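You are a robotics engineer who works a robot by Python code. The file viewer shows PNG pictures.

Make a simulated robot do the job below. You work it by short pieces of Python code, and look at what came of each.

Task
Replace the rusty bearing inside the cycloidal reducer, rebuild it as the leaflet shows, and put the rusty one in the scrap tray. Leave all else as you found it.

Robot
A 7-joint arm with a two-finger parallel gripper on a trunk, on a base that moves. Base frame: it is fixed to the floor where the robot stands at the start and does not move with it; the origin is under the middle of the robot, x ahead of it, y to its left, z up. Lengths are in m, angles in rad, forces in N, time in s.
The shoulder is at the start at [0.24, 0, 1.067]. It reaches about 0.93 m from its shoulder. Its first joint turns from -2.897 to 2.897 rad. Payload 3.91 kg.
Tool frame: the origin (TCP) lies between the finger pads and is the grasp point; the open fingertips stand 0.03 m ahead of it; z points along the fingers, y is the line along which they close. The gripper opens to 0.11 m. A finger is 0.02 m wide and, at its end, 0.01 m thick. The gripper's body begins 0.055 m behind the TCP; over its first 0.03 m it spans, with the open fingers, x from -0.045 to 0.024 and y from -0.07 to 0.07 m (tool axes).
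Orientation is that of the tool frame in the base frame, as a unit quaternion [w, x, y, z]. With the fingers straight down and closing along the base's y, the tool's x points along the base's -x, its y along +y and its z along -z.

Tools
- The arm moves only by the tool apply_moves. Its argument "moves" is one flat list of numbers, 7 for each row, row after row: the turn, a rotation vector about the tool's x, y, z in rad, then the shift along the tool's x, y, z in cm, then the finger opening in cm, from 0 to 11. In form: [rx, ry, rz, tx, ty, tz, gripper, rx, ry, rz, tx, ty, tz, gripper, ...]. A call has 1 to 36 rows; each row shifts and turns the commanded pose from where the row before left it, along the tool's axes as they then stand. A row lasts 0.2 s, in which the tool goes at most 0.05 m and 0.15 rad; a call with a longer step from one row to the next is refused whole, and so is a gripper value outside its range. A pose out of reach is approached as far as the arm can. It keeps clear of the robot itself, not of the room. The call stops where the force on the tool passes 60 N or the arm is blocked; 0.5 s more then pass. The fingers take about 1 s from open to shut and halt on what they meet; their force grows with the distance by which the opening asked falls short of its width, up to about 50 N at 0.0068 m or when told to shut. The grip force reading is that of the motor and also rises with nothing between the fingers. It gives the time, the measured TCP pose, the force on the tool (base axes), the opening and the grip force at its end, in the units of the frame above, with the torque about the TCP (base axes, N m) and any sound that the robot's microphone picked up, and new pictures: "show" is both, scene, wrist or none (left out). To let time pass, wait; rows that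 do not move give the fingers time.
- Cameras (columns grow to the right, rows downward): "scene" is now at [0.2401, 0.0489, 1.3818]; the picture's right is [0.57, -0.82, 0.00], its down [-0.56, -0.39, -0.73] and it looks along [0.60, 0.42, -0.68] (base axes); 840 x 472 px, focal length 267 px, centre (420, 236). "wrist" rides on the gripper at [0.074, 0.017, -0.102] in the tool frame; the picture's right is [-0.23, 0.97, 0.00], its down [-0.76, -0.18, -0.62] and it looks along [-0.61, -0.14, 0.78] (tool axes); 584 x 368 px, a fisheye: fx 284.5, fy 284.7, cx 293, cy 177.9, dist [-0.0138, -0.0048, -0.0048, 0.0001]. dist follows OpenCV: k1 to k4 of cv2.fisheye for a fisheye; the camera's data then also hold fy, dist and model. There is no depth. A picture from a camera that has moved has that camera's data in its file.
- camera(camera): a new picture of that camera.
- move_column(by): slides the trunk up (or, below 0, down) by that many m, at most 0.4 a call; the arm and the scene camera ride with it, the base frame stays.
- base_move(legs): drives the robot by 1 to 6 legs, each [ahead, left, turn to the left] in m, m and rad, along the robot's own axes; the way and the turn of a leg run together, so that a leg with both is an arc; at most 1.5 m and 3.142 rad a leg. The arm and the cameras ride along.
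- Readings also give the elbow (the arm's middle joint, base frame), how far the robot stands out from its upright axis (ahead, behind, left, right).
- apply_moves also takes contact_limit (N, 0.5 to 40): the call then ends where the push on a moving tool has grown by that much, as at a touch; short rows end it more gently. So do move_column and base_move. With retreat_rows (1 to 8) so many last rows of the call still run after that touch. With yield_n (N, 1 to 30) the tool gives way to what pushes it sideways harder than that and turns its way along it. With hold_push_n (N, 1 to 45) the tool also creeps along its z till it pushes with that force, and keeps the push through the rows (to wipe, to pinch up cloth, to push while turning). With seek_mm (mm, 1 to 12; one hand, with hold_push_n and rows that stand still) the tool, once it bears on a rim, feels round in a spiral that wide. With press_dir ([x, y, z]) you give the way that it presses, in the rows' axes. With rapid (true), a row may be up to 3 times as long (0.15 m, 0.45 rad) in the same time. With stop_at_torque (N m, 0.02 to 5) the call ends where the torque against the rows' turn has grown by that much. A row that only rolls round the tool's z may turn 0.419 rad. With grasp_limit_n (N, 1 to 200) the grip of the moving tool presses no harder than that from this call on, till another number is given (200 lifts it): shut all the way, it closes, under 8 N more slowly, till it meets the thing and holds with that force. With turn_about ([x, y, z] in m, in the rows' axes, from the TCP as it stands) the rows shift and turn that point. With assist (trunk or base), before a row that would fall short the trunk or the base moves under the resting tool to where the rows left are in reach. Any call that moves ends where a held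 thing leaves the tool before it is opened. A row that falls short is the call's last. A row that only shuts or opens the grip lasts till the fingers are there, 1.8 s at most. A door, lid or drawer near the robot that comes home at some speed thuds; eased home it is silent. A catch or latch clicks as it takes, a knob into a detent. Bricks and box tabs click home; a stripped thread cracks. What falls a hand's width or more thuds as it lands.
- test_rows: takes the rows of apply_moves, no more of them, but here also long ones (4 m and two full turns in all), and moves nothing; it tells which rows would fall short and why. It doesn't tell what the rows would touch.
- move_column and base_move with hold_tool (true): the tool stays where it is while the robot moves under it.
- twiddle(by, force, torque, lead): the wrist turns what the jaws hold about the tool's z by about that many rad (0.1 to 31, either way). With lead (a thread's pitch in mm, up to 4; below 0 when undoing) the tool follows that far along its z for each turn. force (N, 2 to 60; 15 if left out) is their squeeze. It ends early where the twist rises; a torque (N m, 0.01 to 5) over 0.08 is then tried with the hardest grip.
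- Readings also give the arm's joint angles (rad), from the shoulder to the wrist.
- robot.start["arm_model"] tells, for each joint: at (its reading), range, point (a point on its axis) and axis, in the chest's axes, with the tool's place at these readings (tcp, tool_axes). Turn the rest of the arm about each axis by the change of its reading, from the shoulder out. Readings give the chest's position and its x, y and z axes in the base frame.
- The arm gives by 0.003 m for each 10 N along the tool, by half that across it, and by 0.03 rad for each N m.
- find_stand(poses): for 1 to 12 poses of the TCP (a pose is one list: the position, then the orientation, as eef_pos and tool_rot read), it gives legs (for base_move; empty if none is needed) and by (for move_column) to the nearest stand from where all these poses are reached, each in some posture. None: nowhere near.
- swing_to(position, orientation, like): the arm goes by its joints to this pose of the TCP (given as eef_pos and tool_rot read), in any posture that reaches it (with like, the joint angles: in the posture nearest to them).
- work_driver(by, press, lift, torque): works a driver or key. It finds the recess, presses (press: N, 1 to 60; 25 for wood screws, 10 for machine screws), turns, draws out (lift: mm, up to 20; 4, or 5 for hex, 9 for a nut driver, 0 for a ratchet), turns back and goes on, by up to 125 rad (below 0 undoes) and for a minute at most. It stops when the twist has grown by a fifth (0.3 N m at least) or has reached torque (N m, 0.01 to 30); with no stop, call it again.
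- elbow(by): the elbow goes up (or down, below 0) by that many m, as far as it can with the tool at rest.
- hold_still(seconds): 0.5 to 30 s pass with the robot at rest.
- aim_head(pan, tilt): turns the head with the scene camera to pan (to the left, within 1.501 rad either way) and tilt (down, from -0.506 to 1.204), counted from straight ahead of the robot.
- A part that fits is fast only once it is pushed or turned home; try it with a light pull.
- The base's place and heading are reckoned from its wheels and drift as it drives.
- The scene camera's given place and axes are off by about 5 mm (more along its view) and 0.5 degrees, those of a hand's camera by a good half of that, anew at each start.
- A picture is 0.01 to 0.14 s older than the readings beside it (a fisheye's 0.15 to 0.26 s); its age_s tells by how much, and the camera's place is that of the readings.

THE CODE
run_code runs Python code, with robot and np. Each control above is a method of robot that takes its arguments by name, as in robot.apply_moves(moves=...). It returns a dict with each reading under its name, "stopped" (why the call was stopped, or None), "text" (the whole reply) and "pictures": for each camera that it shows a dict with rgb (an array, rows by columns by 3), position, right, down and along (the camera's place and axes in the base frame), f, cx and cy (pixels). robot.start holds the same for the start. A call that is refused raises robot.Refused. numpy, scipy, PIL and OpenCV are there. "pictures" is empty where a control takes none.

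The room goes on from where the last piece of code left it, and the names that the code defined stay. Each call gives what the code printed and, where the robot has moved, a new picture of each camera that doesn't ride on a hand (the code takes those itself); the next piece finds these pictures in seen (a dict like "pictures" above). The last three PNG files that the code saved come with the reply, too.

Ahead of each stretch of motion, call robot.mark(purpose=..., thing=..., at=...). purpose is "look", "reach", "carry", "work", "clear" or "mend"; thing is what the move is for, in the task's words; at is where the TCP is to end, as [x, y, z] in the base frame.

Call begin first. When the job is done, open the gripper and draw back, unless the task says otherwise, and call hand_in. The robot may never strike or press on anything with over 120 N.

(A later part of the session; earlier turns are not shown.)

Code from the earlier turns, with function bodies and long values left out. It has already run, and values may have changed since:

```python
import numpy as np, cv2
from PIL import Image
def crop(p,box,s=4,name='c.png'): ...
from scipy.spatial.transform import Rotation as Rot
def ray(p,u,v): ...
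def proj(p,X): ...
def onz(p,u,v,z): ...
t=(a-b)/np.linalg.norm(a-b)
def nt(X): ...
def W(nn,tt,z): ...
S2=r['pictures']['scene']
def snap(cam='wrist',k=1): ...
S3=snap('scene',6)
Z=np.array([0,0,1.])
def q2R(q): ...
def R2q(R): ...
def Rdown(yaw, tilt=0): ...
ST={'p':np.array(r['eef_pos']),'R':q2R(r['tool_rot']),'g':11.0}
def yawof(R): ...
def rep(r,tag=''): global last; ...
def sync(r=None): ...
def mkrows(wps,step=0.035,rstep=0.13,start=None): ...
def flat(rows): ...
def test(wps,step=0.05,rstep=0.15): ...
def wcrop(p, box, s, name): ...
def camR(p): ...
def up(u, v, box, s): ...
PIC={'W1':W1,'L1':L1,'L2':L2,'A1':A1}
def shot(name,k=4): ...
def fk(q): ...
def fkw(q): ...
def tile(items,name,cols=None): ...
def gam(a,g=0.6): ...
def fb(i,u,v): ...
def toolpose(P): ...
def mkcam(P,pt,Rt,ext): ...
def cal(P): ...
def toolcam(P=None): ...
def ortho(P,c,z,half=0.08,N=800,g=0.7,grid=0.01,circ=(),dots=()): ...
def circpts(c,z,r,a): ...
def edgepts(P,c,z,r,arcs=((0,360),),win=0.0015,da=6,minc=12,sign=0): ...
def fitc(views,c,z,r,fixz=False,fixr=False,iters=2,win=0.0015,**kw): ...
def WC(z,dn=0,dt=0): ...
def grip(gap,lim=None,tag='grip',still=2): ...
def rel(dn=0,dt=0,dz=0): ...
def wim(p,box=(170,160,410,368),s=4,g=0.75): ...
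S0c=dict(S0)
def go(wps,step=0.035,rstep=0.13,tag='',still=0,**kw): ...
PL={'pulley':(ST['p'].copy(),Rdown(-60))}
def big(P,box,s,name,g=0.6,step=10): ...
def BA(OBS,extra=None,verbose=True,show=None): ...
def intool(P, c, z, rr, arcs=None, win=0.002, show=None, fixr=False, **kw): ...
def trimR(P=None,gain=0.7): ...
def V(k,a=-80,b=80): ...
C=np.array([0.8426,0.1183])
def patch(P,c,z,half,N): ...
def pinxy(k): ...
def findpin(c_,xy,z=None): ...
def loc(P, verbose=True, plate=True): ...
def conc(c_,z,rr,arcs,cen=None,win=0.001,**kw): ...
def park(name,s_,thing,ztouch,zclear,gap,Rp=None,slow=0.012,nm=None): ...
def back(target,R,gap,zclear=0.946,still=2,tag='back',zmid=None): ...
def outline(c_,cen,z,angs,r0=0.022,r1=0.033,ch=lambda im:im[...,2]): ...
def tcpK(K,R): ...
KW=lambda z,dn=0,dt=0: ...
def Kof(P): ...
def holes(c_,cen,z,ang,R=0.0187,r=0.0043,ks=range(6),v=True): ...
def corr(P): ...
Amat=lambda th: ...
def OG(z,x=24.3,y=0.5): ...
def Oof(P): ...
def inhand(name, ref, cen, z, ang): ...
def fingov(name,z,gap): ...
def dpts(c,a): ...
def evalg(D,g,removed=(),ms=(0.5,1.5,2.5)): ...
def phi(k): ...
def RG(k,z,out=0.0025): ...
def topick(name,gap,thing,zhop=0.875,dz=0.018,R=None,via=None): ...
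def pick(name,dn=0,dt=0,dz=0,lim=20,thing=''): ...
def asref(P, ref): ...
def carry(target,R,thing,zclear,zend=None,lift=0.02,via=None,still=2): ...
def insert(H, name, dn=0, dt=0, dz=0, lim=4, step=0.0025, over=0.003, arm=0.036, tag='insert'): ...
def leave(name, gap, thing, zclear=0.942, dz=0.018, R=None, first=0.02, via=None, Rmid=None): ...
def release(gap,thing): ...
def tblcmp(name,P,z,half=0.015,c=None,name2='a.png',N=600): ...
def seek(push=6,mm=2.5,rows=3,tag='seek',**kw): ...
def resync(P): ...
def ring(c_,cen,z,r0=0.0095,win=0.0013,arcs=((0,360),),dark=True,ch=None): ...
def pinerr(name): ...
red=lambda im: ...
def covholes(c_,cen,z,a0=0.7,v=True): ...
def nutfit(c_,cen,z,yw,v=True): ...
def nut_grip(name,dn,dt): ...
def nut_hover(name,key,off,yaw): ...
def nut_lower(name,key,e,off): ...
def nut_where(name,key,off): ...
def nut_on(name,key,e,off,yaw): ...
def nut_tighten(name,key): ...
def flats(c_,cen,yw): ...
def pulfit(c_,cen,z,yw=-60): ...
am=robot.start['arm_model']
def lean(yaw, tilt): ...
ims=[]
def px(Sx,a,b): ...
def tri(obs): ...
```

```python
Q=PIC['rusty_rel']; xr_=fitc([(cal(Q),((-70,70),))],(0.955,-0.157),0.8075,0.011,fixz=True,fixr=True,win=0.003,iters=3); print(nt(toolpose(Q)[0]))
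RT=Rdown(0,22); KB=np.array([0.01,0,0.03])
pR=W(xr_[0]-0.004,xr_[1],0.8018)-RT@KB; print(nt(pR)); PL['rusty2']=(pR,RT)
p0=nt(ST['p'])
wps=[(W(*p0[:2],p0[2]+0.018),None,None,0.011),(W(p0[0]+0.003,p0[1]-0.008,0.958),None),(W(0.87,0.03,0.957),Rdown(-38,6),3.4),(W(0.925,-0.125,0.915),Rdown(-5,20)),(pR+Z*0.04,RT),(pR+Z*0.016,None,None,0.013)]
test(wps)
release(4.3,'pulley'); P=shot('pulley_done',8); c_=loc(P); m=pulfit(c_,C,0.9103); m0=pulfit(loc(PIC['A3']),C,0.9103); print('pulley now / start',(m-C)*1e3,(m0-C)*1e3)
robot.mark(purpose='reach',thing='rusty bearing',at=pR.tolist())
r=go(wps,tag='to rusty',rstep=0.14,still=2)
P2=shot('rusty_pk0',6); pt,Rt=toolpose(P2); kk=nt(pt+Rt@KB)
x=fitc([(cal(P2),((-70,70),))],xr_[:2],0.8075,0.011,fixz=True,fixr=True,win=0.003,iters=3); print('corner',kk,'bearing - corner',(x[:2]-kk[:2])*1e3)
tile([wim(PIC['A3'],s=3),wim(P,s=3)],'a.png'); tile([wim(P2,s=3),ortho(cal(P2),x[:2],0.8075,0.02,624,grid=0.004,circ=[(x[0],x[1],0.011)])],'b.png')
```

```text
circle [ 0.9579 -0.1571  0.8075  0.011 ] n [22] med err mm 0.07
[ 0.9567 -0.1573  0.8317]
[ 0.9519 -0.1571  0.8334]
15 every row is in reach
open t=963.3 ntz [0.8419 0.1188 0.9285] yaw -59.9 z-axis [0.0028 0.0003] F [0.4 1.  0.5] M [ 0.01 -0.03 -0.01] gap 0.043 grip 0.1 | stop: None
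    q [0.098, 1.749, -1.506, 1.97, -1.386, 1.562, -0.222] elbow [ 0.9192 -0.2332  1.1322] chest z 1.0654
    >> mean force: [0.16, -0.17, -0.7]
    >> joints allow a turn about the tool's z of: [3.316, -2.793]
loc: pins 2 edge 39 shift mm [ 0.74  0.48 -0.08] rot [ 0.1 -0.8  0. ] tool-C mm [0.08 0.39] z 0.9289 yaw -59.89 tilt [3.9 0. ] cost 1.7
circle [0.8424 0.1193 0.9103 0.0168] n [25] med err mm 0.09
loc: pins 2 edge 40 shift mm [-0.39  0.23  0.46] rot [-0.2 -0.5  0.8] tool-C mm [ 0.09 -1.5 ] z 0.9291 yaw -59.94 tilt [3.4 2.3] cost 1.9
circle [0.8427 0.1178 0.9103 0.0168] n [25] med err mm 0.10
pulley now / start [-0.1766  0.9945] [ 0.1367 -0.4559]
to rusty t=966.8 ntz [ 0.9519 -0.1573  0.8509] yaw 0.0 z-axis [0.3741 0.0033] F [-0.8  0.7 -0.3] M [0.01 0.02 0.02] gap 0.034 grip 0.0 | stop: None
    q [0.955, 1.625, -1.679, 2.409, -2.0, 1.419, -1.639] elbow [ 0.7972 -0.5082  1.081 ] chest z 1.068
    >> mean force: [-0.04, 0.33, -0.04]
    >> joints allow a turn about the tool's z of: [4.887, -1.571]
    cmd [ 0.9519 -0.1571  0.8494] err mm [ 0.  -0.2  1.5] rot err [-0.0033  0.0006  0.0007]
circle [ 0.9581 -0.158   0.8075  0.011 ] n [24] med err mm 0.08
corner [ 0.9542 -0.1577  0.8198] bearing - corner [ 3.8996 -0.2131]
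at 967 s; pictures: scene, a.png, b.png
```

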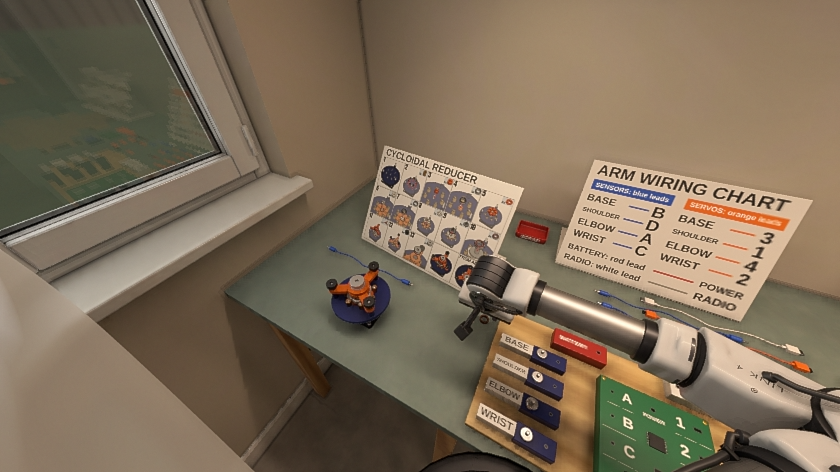

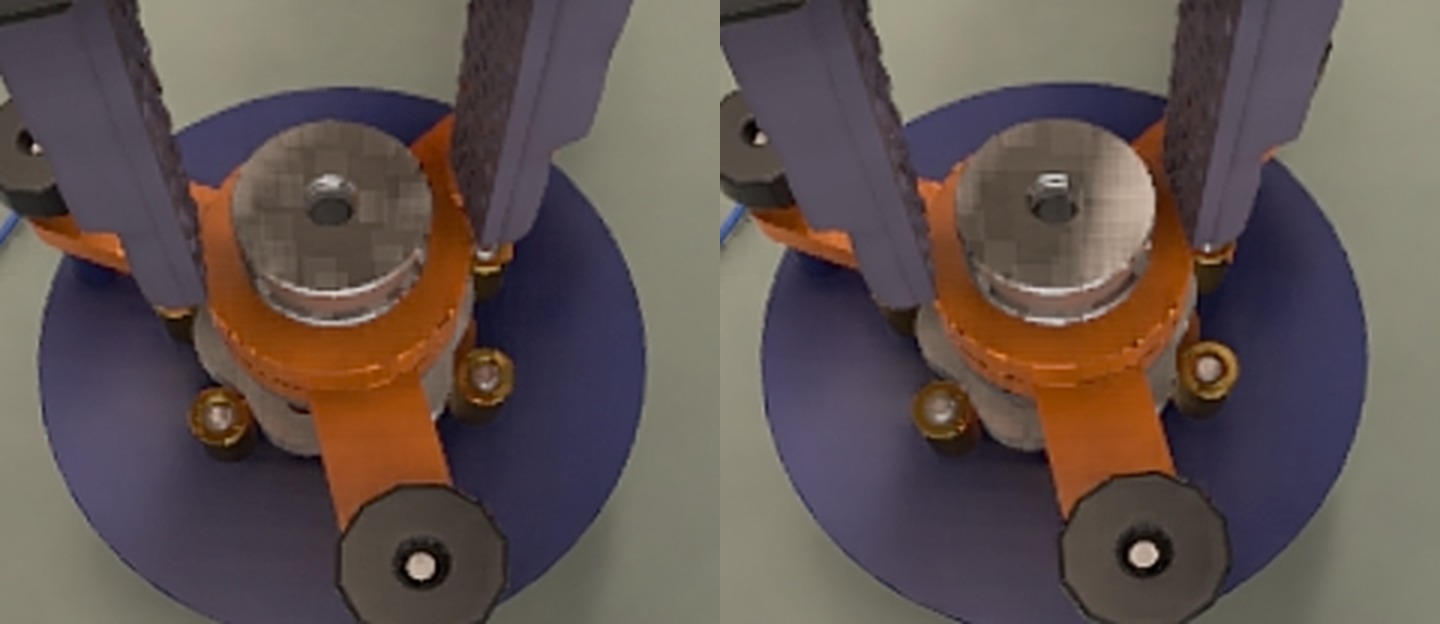

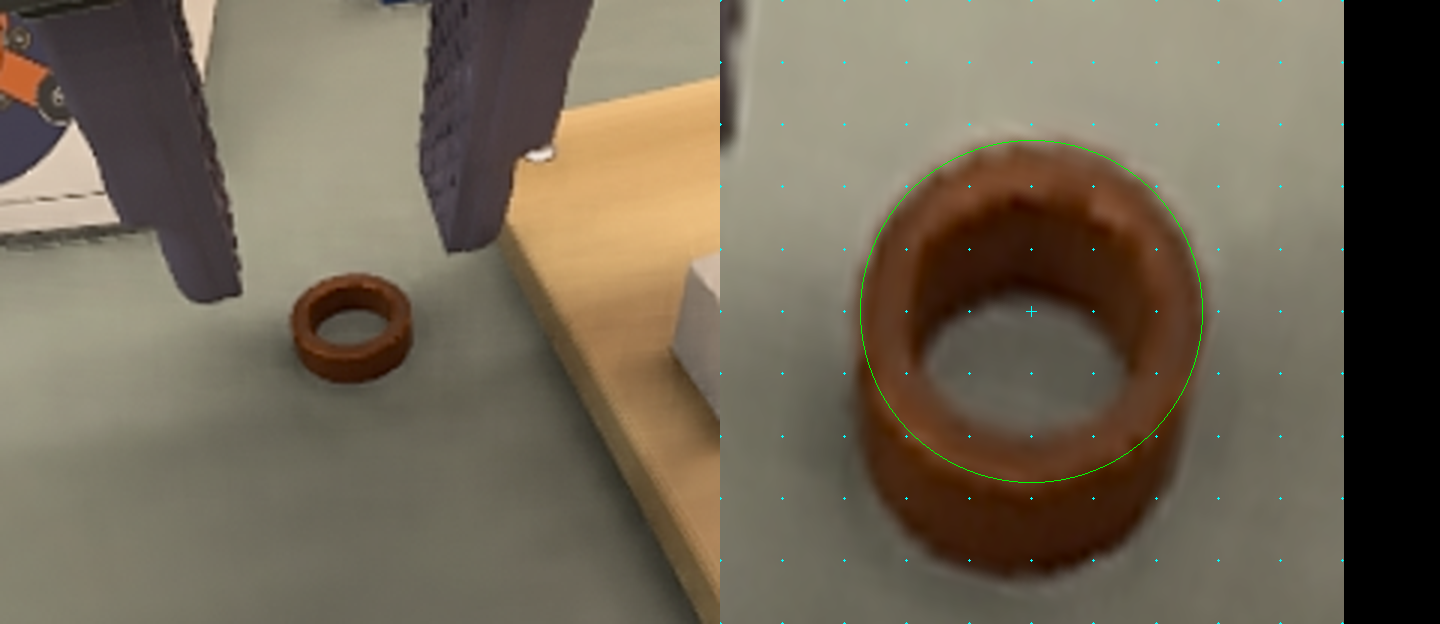

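```python
r=go([(rel(0,-0.0003,-0.010),None,2.9,0.007),(rel(0,-0.0003,-0.0167),None,None,0.003)],tag='down',contact_limit=3,still=1)
r=grip(0,28); P=shot('rusty_pk1',6); pt,Rt=toolpose(P); kk=nt(pt+Rt@KB)
x=fitc([(cal(P),((-60,60),))],xr_[:2],0.8075,0.011,fixz=True,fixr=True,win=0.003,iters=3); print('corner',kk,'bearing - corner',(x[:2]-kk[:2])*1e3)
S=snap('scene',10); uv=proj(S,W(1.34,-0.2,0.81))[0]; u0,v0=int(uv[0]),int(uv[1])
tile([wim(P,s=3),ortho(S,(1.344,-0.195),0.82,0.1,624,grid=0.02)],'a.png')
pE=W(1.341-0.004,-0.192,0.8045)-RT@KB; print(nt(pE))
wpsT=[(rel(0,0,0.02),None,0,0.01),(rel(0.003,-0.012,0.06),None),(W(0.99,-0.225,0.925),None),(W(1.10,-0.245,0.94),None),(W(1.22,-0.24,0.945),None),(W(1.28,-0.205,0.935),None,None,0.025)]
test(wpsT+[(pE+Z*0.06,None),(pE-Z*0.004,None)])
```

```text
down t=968.2 ntz [ 0.9521 -0.157   0.8331] yaw 0.0 z-axis [0.3741 0.0033] F [-0.5 -0.  -0.1] M [0.02 0.02 0.01] gap 0.0292 grip 0.0 | stop: None
    q [0.946, 1.607, -1.728, 2.402, -2.049, 1.403, -1.625] elbow [ 0.7975 -0.5051  1.0741] chest z 1.0679
    >> joints allow a turn about the tool's z of: [5.061, -1.571]
    cmd [ 0.9519 -0.1574  0.8327] err mm [0.2 0.4 0.4] rot err [-0.0033  0.0006  0.0007]
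grip t=969.6 ntz [ 0.9521 -0.157   0.8331] yaw 0.0 z-axis [0.3741 0.0033] F [0.4 0.5 0.3] M [-0.02 -0.02 -0.02] gap 0.021 grip 24.3 | stop: None
    q [0.946, 1.607, -1.728, 2.402, -2.049, 1.403, -1.625] elbow [ 0.7975 -0.5051  1.0741] chest z 1.068
    >> mean force: [0.29, 0.05, -0.07]
    >> joints allow a turn about the tool's z of: [5.061, -1.571]
circle [ 0.9584 -0.1568  0.8075  0.011 ] n [20] med err mm 0.06
corner [ 0.954  -0.1567  0.8026] bearing - corner [ 4.3874 -0.1276]
[ 1.335  -0.192   0.8361]
18 every row is in reach
at 970 s; pictures: scene, a.png
```

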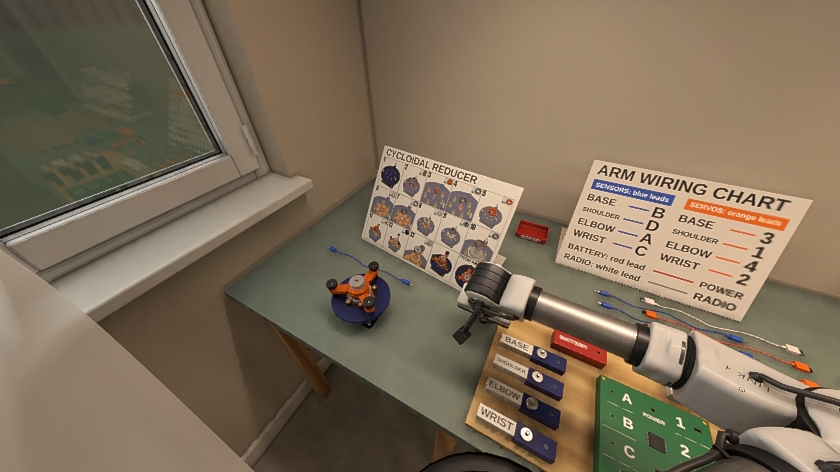

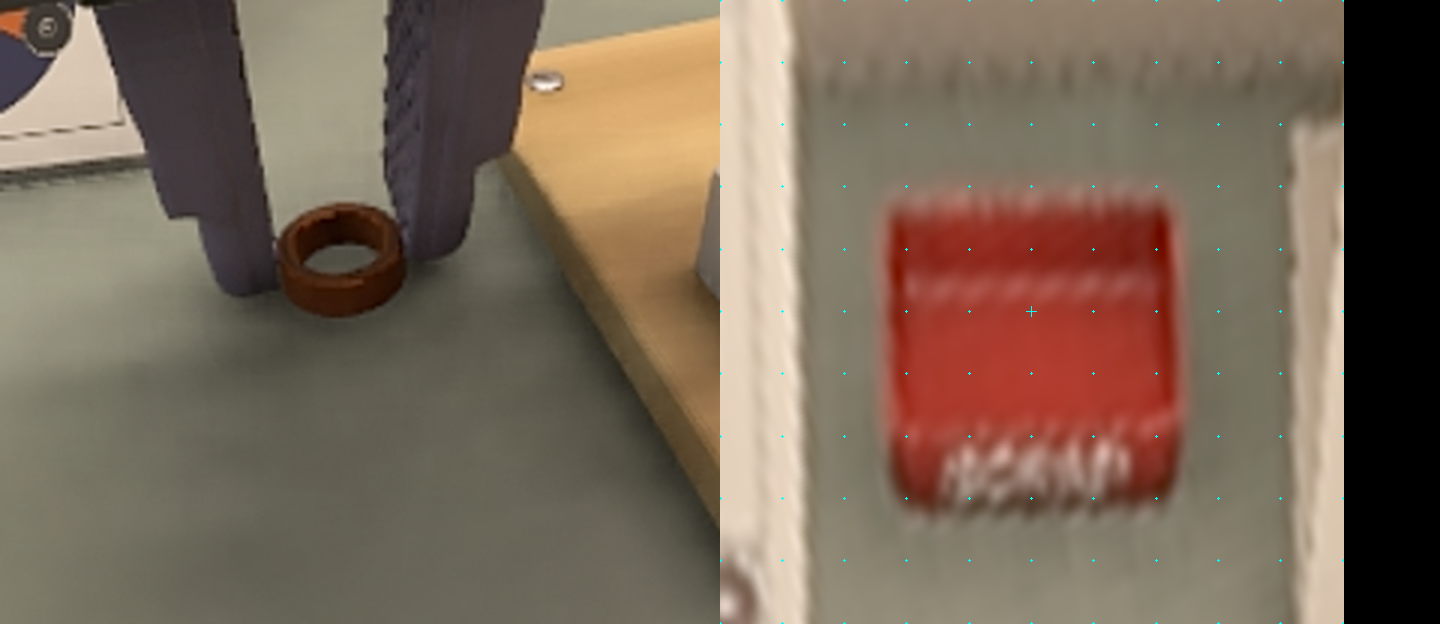

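```python
robot.mark(purpose='carry',thing='rusty bearing',at=pE.tolist())
r=go(wpsT,tag='carry',still=1)
P=shot('rusty_h',6); S=snap('scene',8)
Image.fromarray(gam(S['rgb'],0.9)).crop((440,110,660,290)).resize((1100,900),Image.BICUBIC).save('a.png')
im=Image.fromarray(gam(P['rgb'][::-1,::-1],0.8)); im.resize((im.width*2,im.height*2),Image.LANCZOS).save('b.png')
```

```text
carry t=973.8 ntz [ 1.2787 -0.2032  0.9354] yaw -0.1 z-axis [ 0.3783 -0.0053] F [0.3 0.1 0. ] M [0.02 0.03 0.01] gap 0.021 grip 23.9 | stop: None
    q [0.517, 1.67, -1.552, 1.133, -1.717, 1.321, -2.503] elbow [ 0.8897 -0.382   1.1011] chest z 1.0649
    >> joints allow a turn about the tool's z of: [5.585, -0.349]
    cmd [ 1.28  -0.205  0.935] err mm [-1.3  1.8  0.4] rot err [ 0.0053 -0.004  -0.0009]
at 974 s; pictures: scene, a.png, b.png
```

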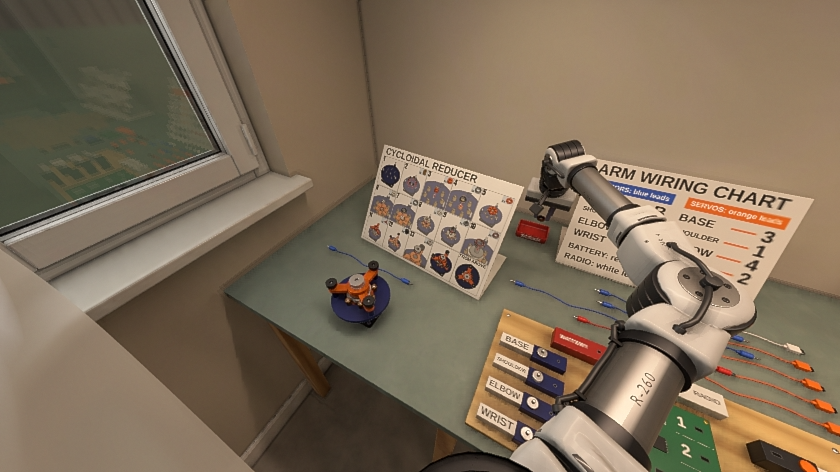

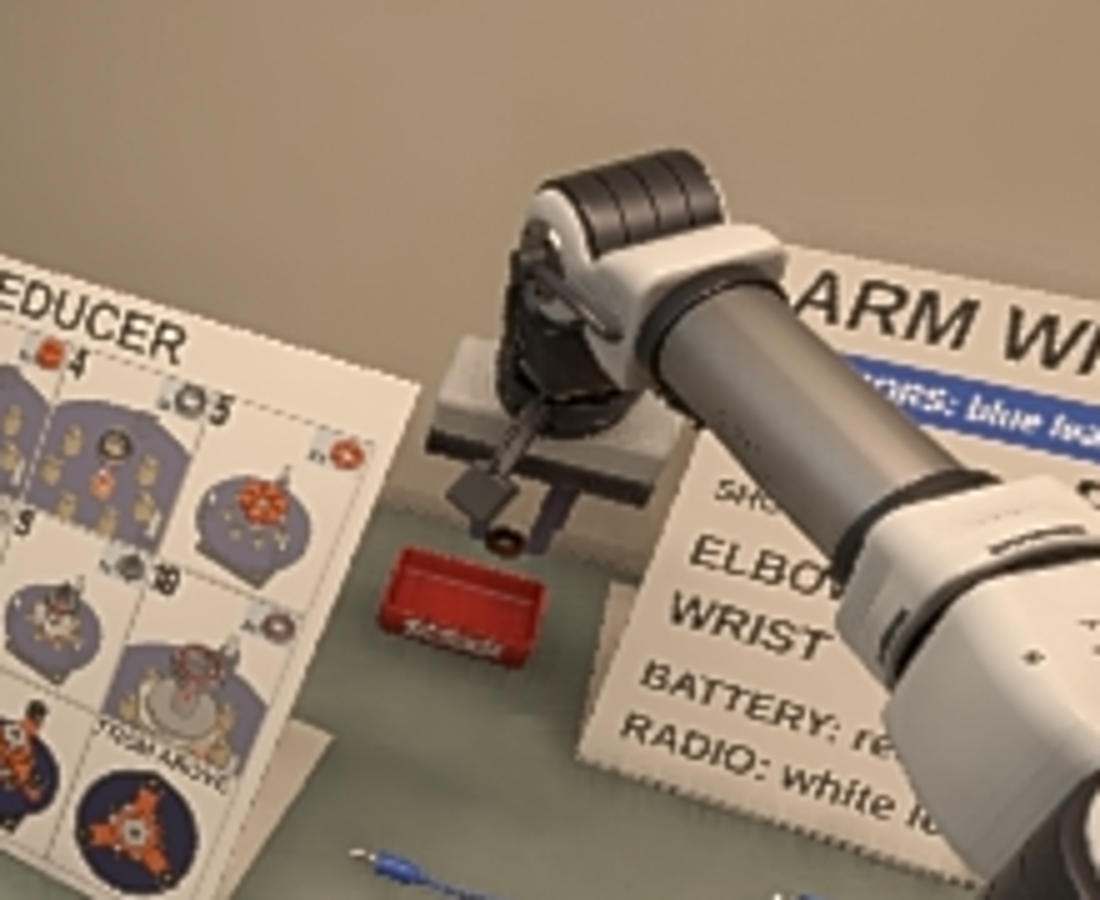

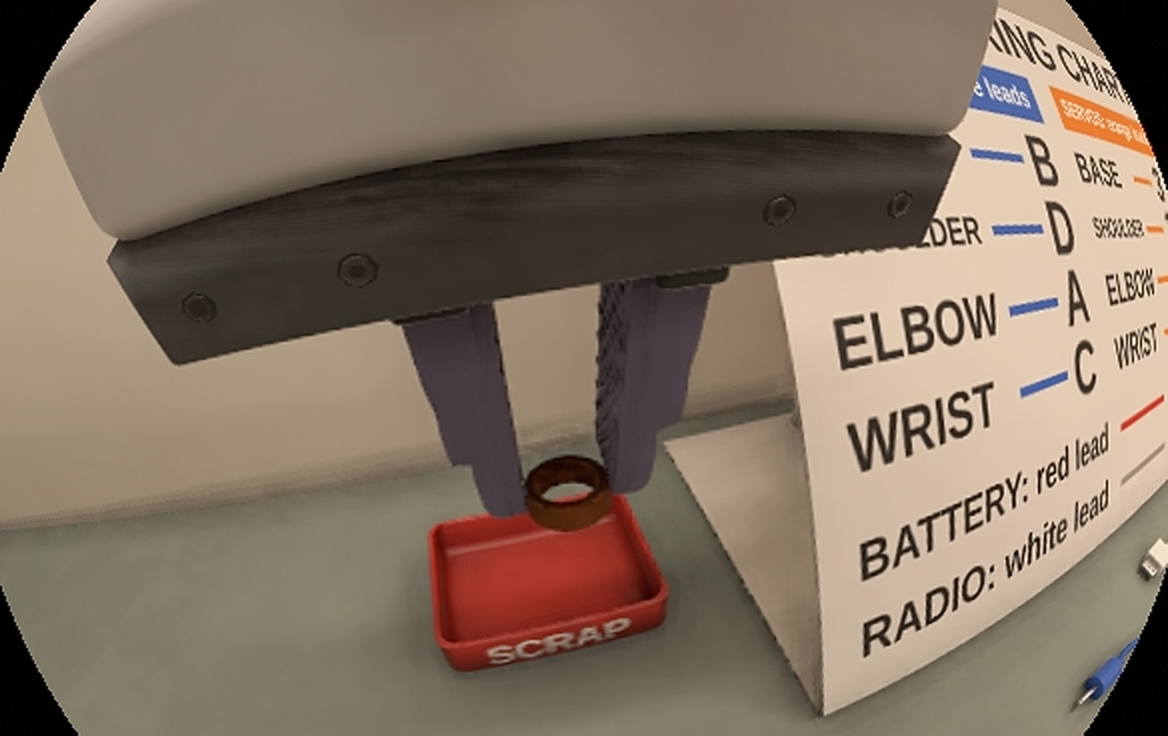

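```python
c_=cal(P)
def wp(a,b): return 583-(a/2-0.25),367-(b/2-0.25)
for k,(a,b,z) in dict(BL=(432,528,.82),BR=(628,494,.82),FR=(668,592,.82),FL=(442,648,.82),FLb=(460,670,.80),FRb=(660,624,.80),chartBL=(824,714,.80),foot=(664,440,.80)).items(): print(k,nt(onz(c_,*wp(a,b),z)).round(4))
# chart edge higher up: meet the ray with the chart's plane
for a,b in ((776,262),(797,400),(816,560)):
    o,d=ray(c_,*wp(a,b)); nn=W(0.265,0,-0.147); s=((W(1.243,0,0.80)-o)@nn)/(d@nn); print('edge',nt(o+s*d).round(4))
ortho(c_,(1.344,-0.195),0.82,0.1,700,grid=0.01).save('a.png')
```

```text
BL [ 1.3748 -0.147   0.82  ]
BR [ 1.373  -0.2427  0.82  ]
FR [ 1.3096 -0.2416  0.82  ]
FL [ 1.3041 -0.1494  0.82  ]
FLb [ 1.3055 -0.152   0.8   ]
FRb [ 1.3084 -0.2383  0.8   ]
chartBL [ 1.2424 -0.2845  0.8   ]
foot [ 1.4349 -0.2826  0.8   ]
edge [ 1.3241 -0.2826  0.9462]
edge [ 1.3025 -0.2817  0.9073]
edge [ 1.2756 -0.2828  0.8588]
at 974 s; pictures: a.png
```

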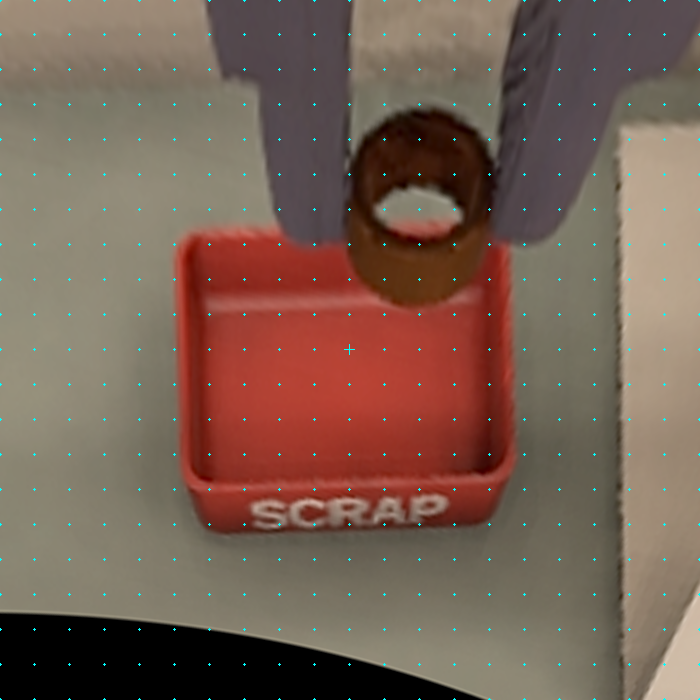

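```python
q=nt(pE)
r=go([(W(1.305,-0.193,0.918),None,None,0.018),(W(1.328,q[1],0.885),None,None,0.018),(W(q[0],q[1],0.862),None,None,0.013),(W(q[0],q[1],0.848),None,None,0.008)],tag='in')
assert not r['stopped']
r=go([(W(q[0],q[1],0.829),None,None,0.002)],tag='touch',contact_limit=3)
P=shot('rusty_tray',6); pt,Rt=toolpose(P); print('corner',nt(pt+Rt@KB))
wim(P,box=(120,120,460,368),s=3).save('b.png')
S=snap('scene',8); Image.fromarray(gam(S['rgb'],0.9)).crop((440,110,660,290)).resize((1100,900),Image.BICUBIC).save('a.png')
```

```text
in t=975.9 ntz [ 1.3344 -0.189   0.8482] yaw 0.0 z-axis [ 0.3744 -0.0063] F [ 0.2 -0.1  0.1] M [-0.02  0.01  0.  ] gap 0.021 grip 24.2 | stop: None
    q [0.29, 1.543, -1.599, 0.714, -1.74, 1.183, -2.684] elbow [ 0.915  -0.3012  1.0515] chest z 1.0649
    >> joints allow a turn about the tool's z of: [5.76, -0.175]
    cmd [ 1.335 -0.192  0.848] err mm [-0.6  3.   0.2] rot err [ 0.0063  0.0002 -0.0031]
touch t=978.0 ntz [ 1.3344 -0.1897  0.8374] yaw 0.1 z-axis [ 0.3789 -0.003 ] F [-0.1 -0.2  1.1] M [ 0.03 -0.01  0.02] gap 0.0212 grip 29.6 | stop: stopped in row 8: the force on the tool changed by as much as was asked; the commanded pose now lies on the row's line, as far along as the tool got
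    q [0.293, 1.527, -1.606, 0.717, -1.745, 1.166, -2.679] elbow [ 0.9165 -0.3062  1.047 ] chest z 1.0649
    >> joints allow a turn about the tool's z of: [5.76, -0.175]
    >> stopped in row 8: the force on the tool changed by as much as was asked; the commanded pose now lies on the row's line, as far along as the tool got
    cmd [ 1.335  -0.192   0.8374] err mm [-0.6  2.3  0. ] rot err [ 0.003  -0.0047 -0.0028]
corner [ 1.3371 -0.1905  0.8057]
at 978 s; pictures: scene, b.png, a.png
```

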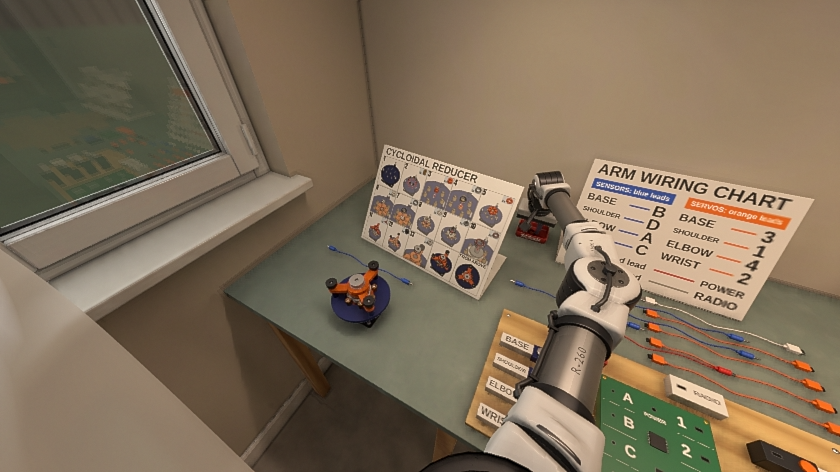

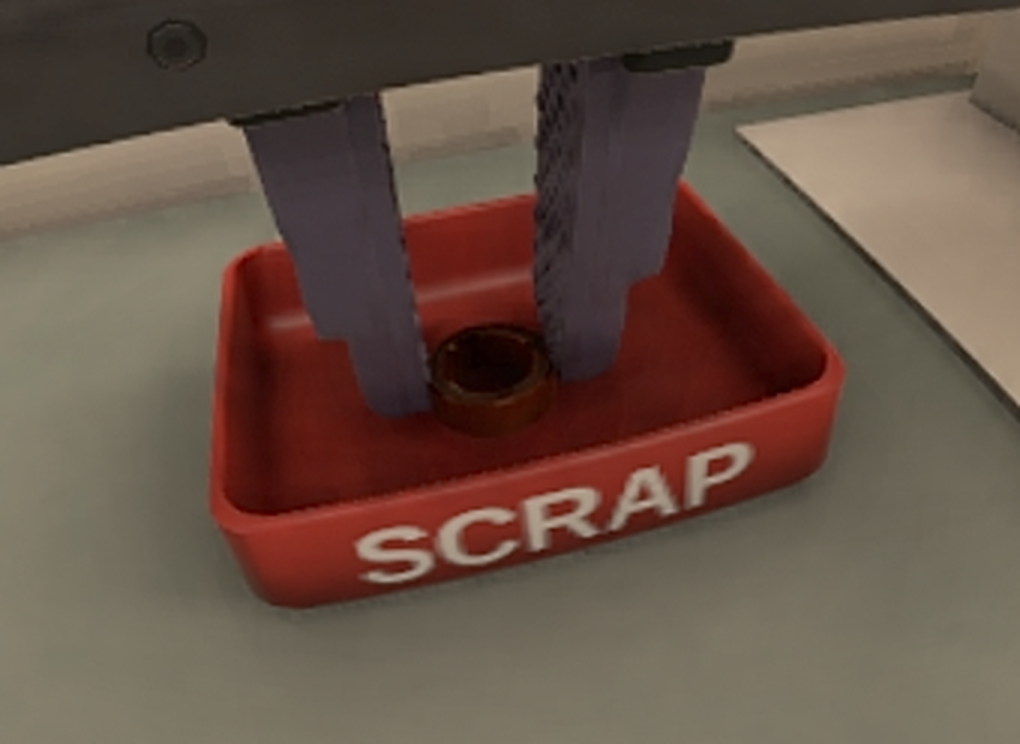

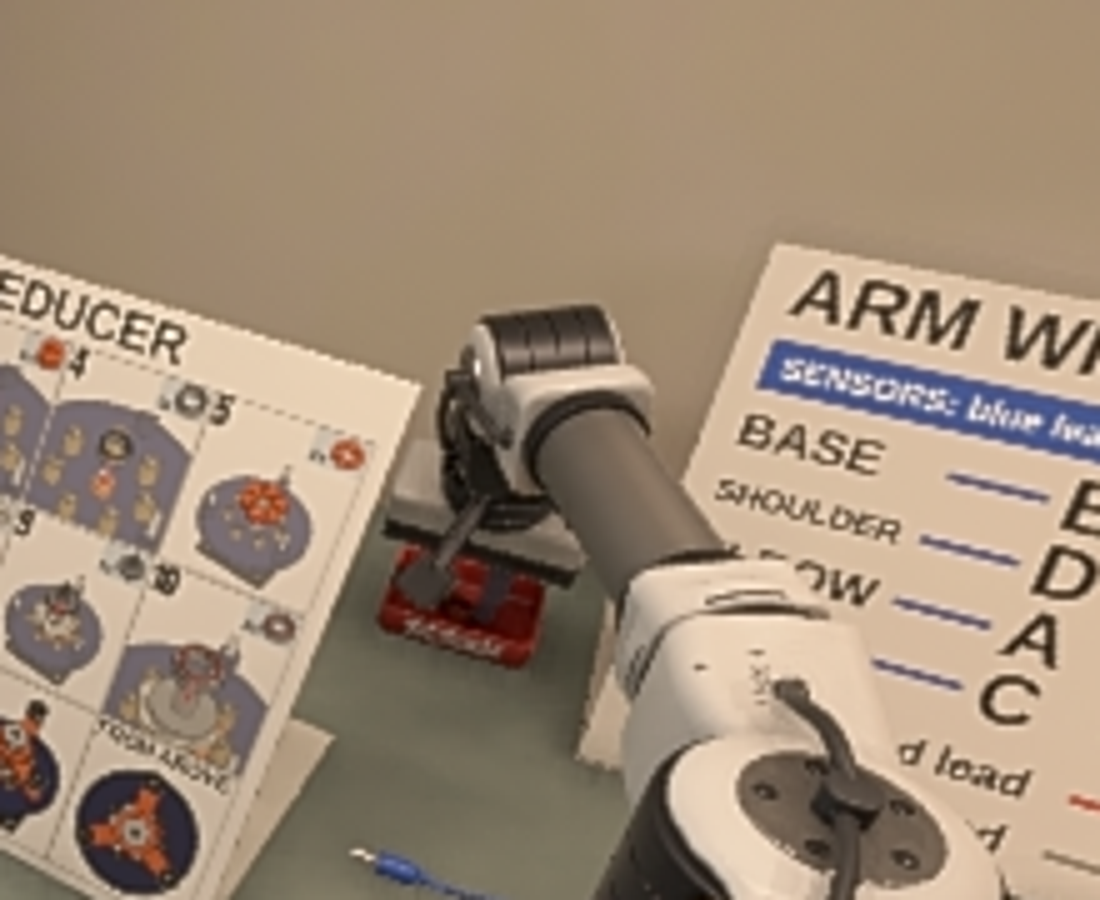

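```python
robot.mark(purpose='clear',thing='rusty bearing',at=W(0.98,-0.27,0.99).tolist())
r=grip(3.2,still=0,tag='open')
r=go([(W(q[0],q[1],0.862),None,None,0.013),(W(1.328,q[1],0.885),None,None,0.025),(W(1.305,-0.193,0.918),None),(W(1.28,-0.205,0.935),None,6.0)],tag='out')
P=shot('rusty_done',4)
r=go([(W(1.22,-0.24,0.945),None,8.0),(W(1.10,-0.25,0.96),None),(W(0.98,-0.27,0.99),Rdown(0,8))],tag='back',still=1)
wim(P,box=(120,120,460,368),s=3).save('b.png')
S=snap('scene',10)
def cr(Sx,box,s): im=Image.fromarray(gam(Sx['rgb'],0.85)).crop(box); return im.resize((im.width*s,im.height*s),Image.BICUBIC)
tile([cr(S3,(240,130,640,440),2),cr(S,(240,130,640,440),2)],'a.png')
tile([cr(S3,(315,245,405,335),8),cr(S,(315,245,405,335),8)],'c.png')
```

```text
open t=979.1 ntz [ 1.3343 -0.1897  0.8374] yaw 0.1 z-axis [ 0.3789 -0.003 ] F [-0.3 -0.2  0.3] M [0.01 0.04 0.  ] gap 0.0318 grip 0.0 | stop: None
    q [0.293, 1.527, -1.606, 0.719, -1.745, 1.166, -2.679] elbow [ 0.9165 -0.3062  1.047 ] chest z 1.0649
    >> mean force: [-0.09, -0.15, 0.22]
    >> joints allow a turn about the tool's z of: [5.76, -0.175]
out t=981.1 ntz [ 1.2801 -0.2021  0.9339] yaw 0.1 z-axis [ 0.3735 -0.0002] F [ 0.1 -0.4 -0.1] M [0.01 0.02 0.01] gap 0.0601 grip 0.1 | stop: None
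    q [0.517, 1.677, -1.564, 1.127, -1.702, 1.312, -2.506] elbow [ 0.8902 -0.3816  1.1027] chest z 1.0649
    >> joints allow a turn about the tool's z of: [5.585, -0.349]
    cmd [ 1.28  -0.205  0.935] err mm [ 0.1  2.9 -1.1] rot err [ 0.0002  0.0012 -0.002 ]
back t=983.9 ntz [ 0.9797 -0.271   0.991 ] yaw 0.1 z-axis [ 0.1411 -0.0017] F [-0.5  0.9 -1.4] M [-0.04 -0.04  0.01] gap 0.0797 grip 0.0 | stop: None
    q [1.197, 1.806, -1.326, 2.124, -1.36, 1.569, -2.18] elbow [ 0.7191 -0.5494  1.1552] chest z 1.063
    >> joints allow a turn about the tool's z of: [2.793, -0.873]
    cmd [ 0.98 -0.27  0.99] err mm [-0.3 -1.   1. ] rot err [ 0.0017 -0.002  -0.0013]
at 984 s; pictures: scene, b.png, a.png, c.png
```

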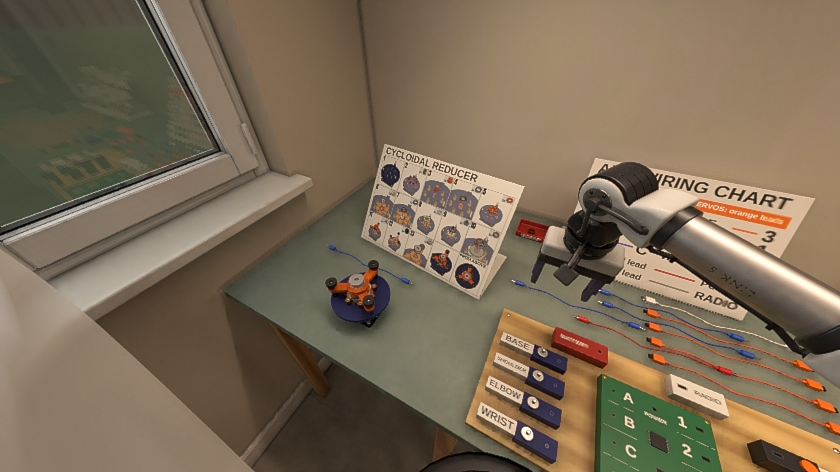

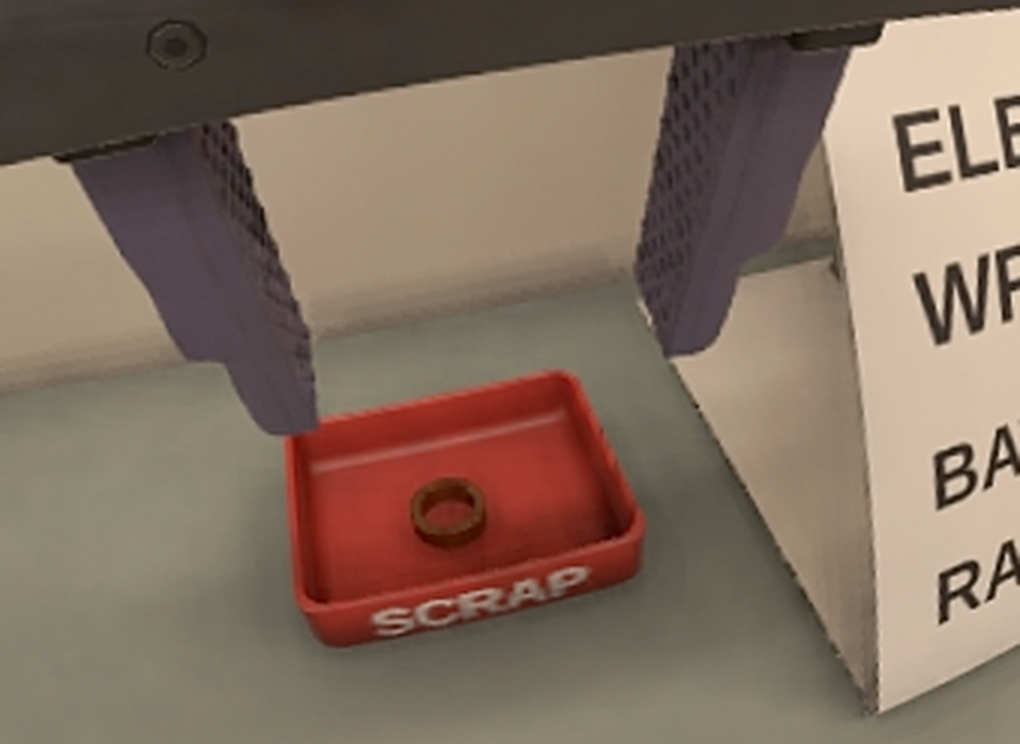

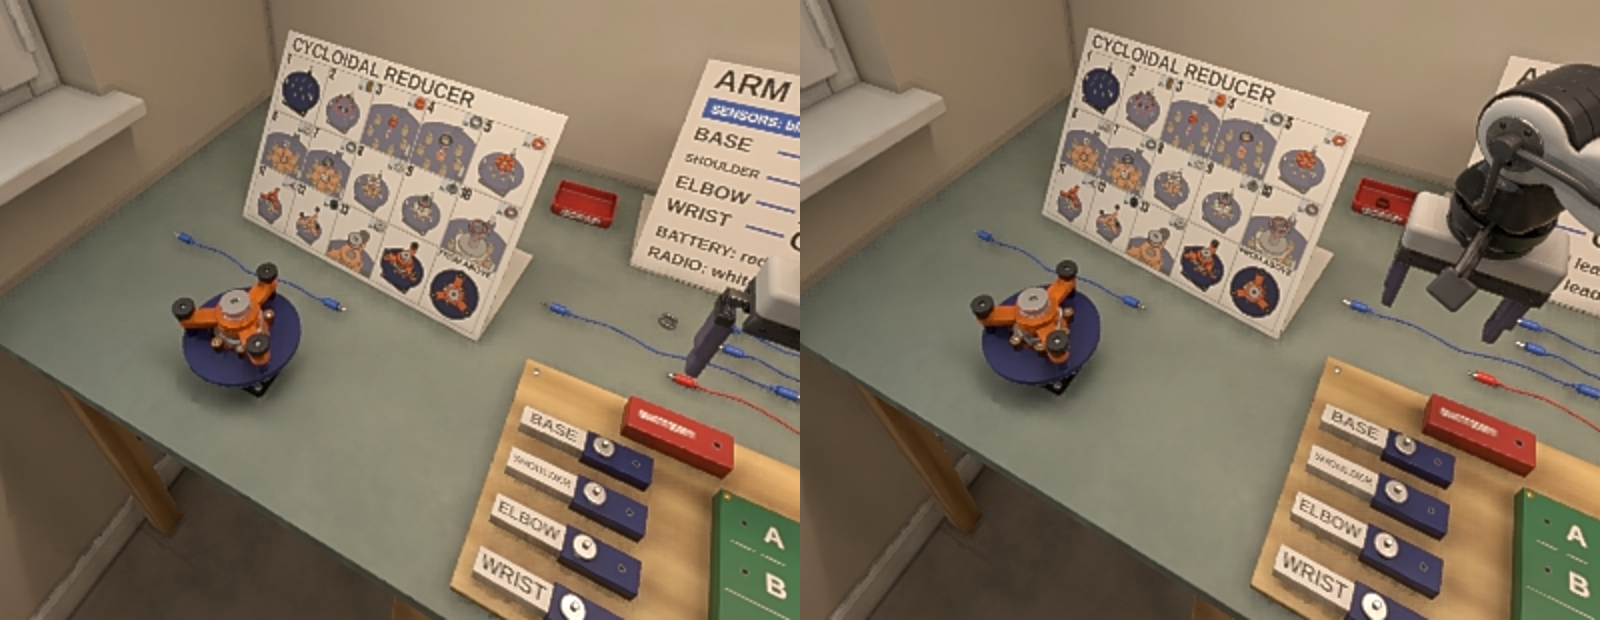

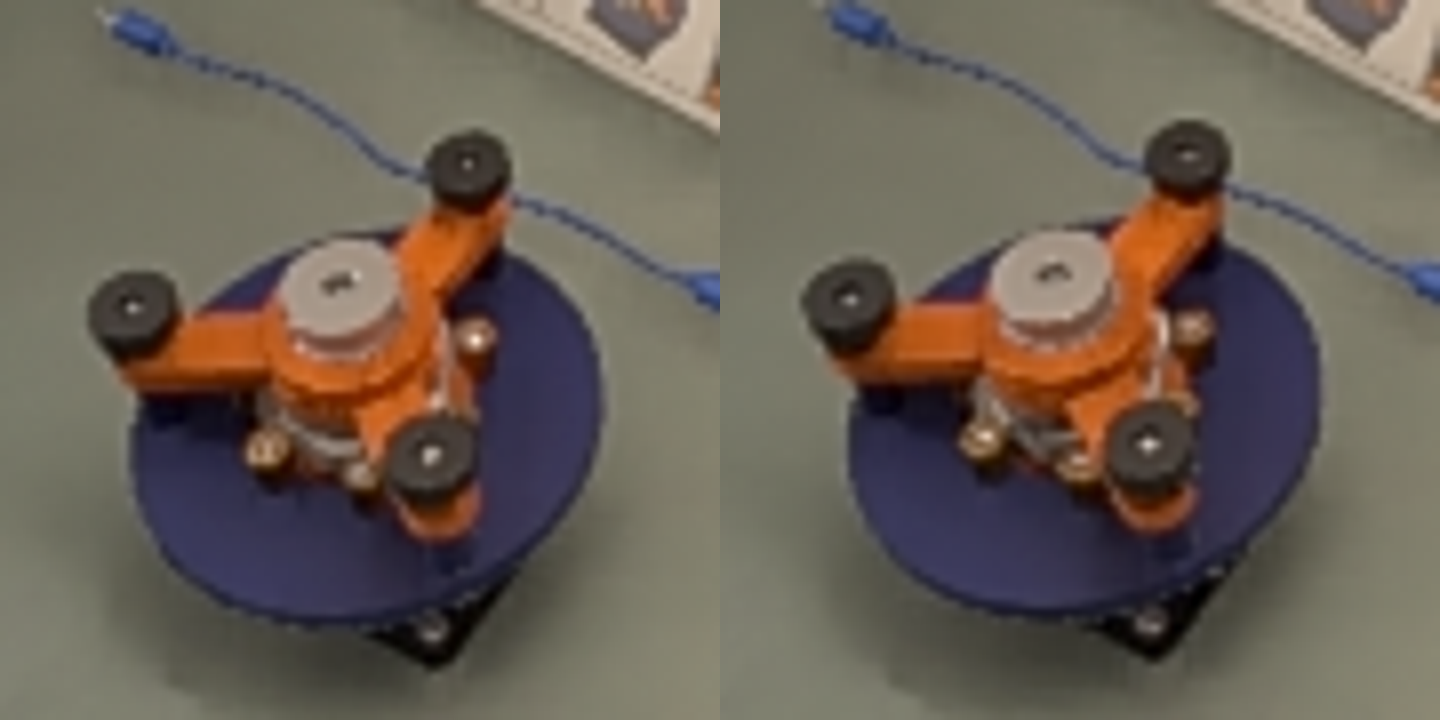

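Request:
hand_in()

```text
Handed in.
```

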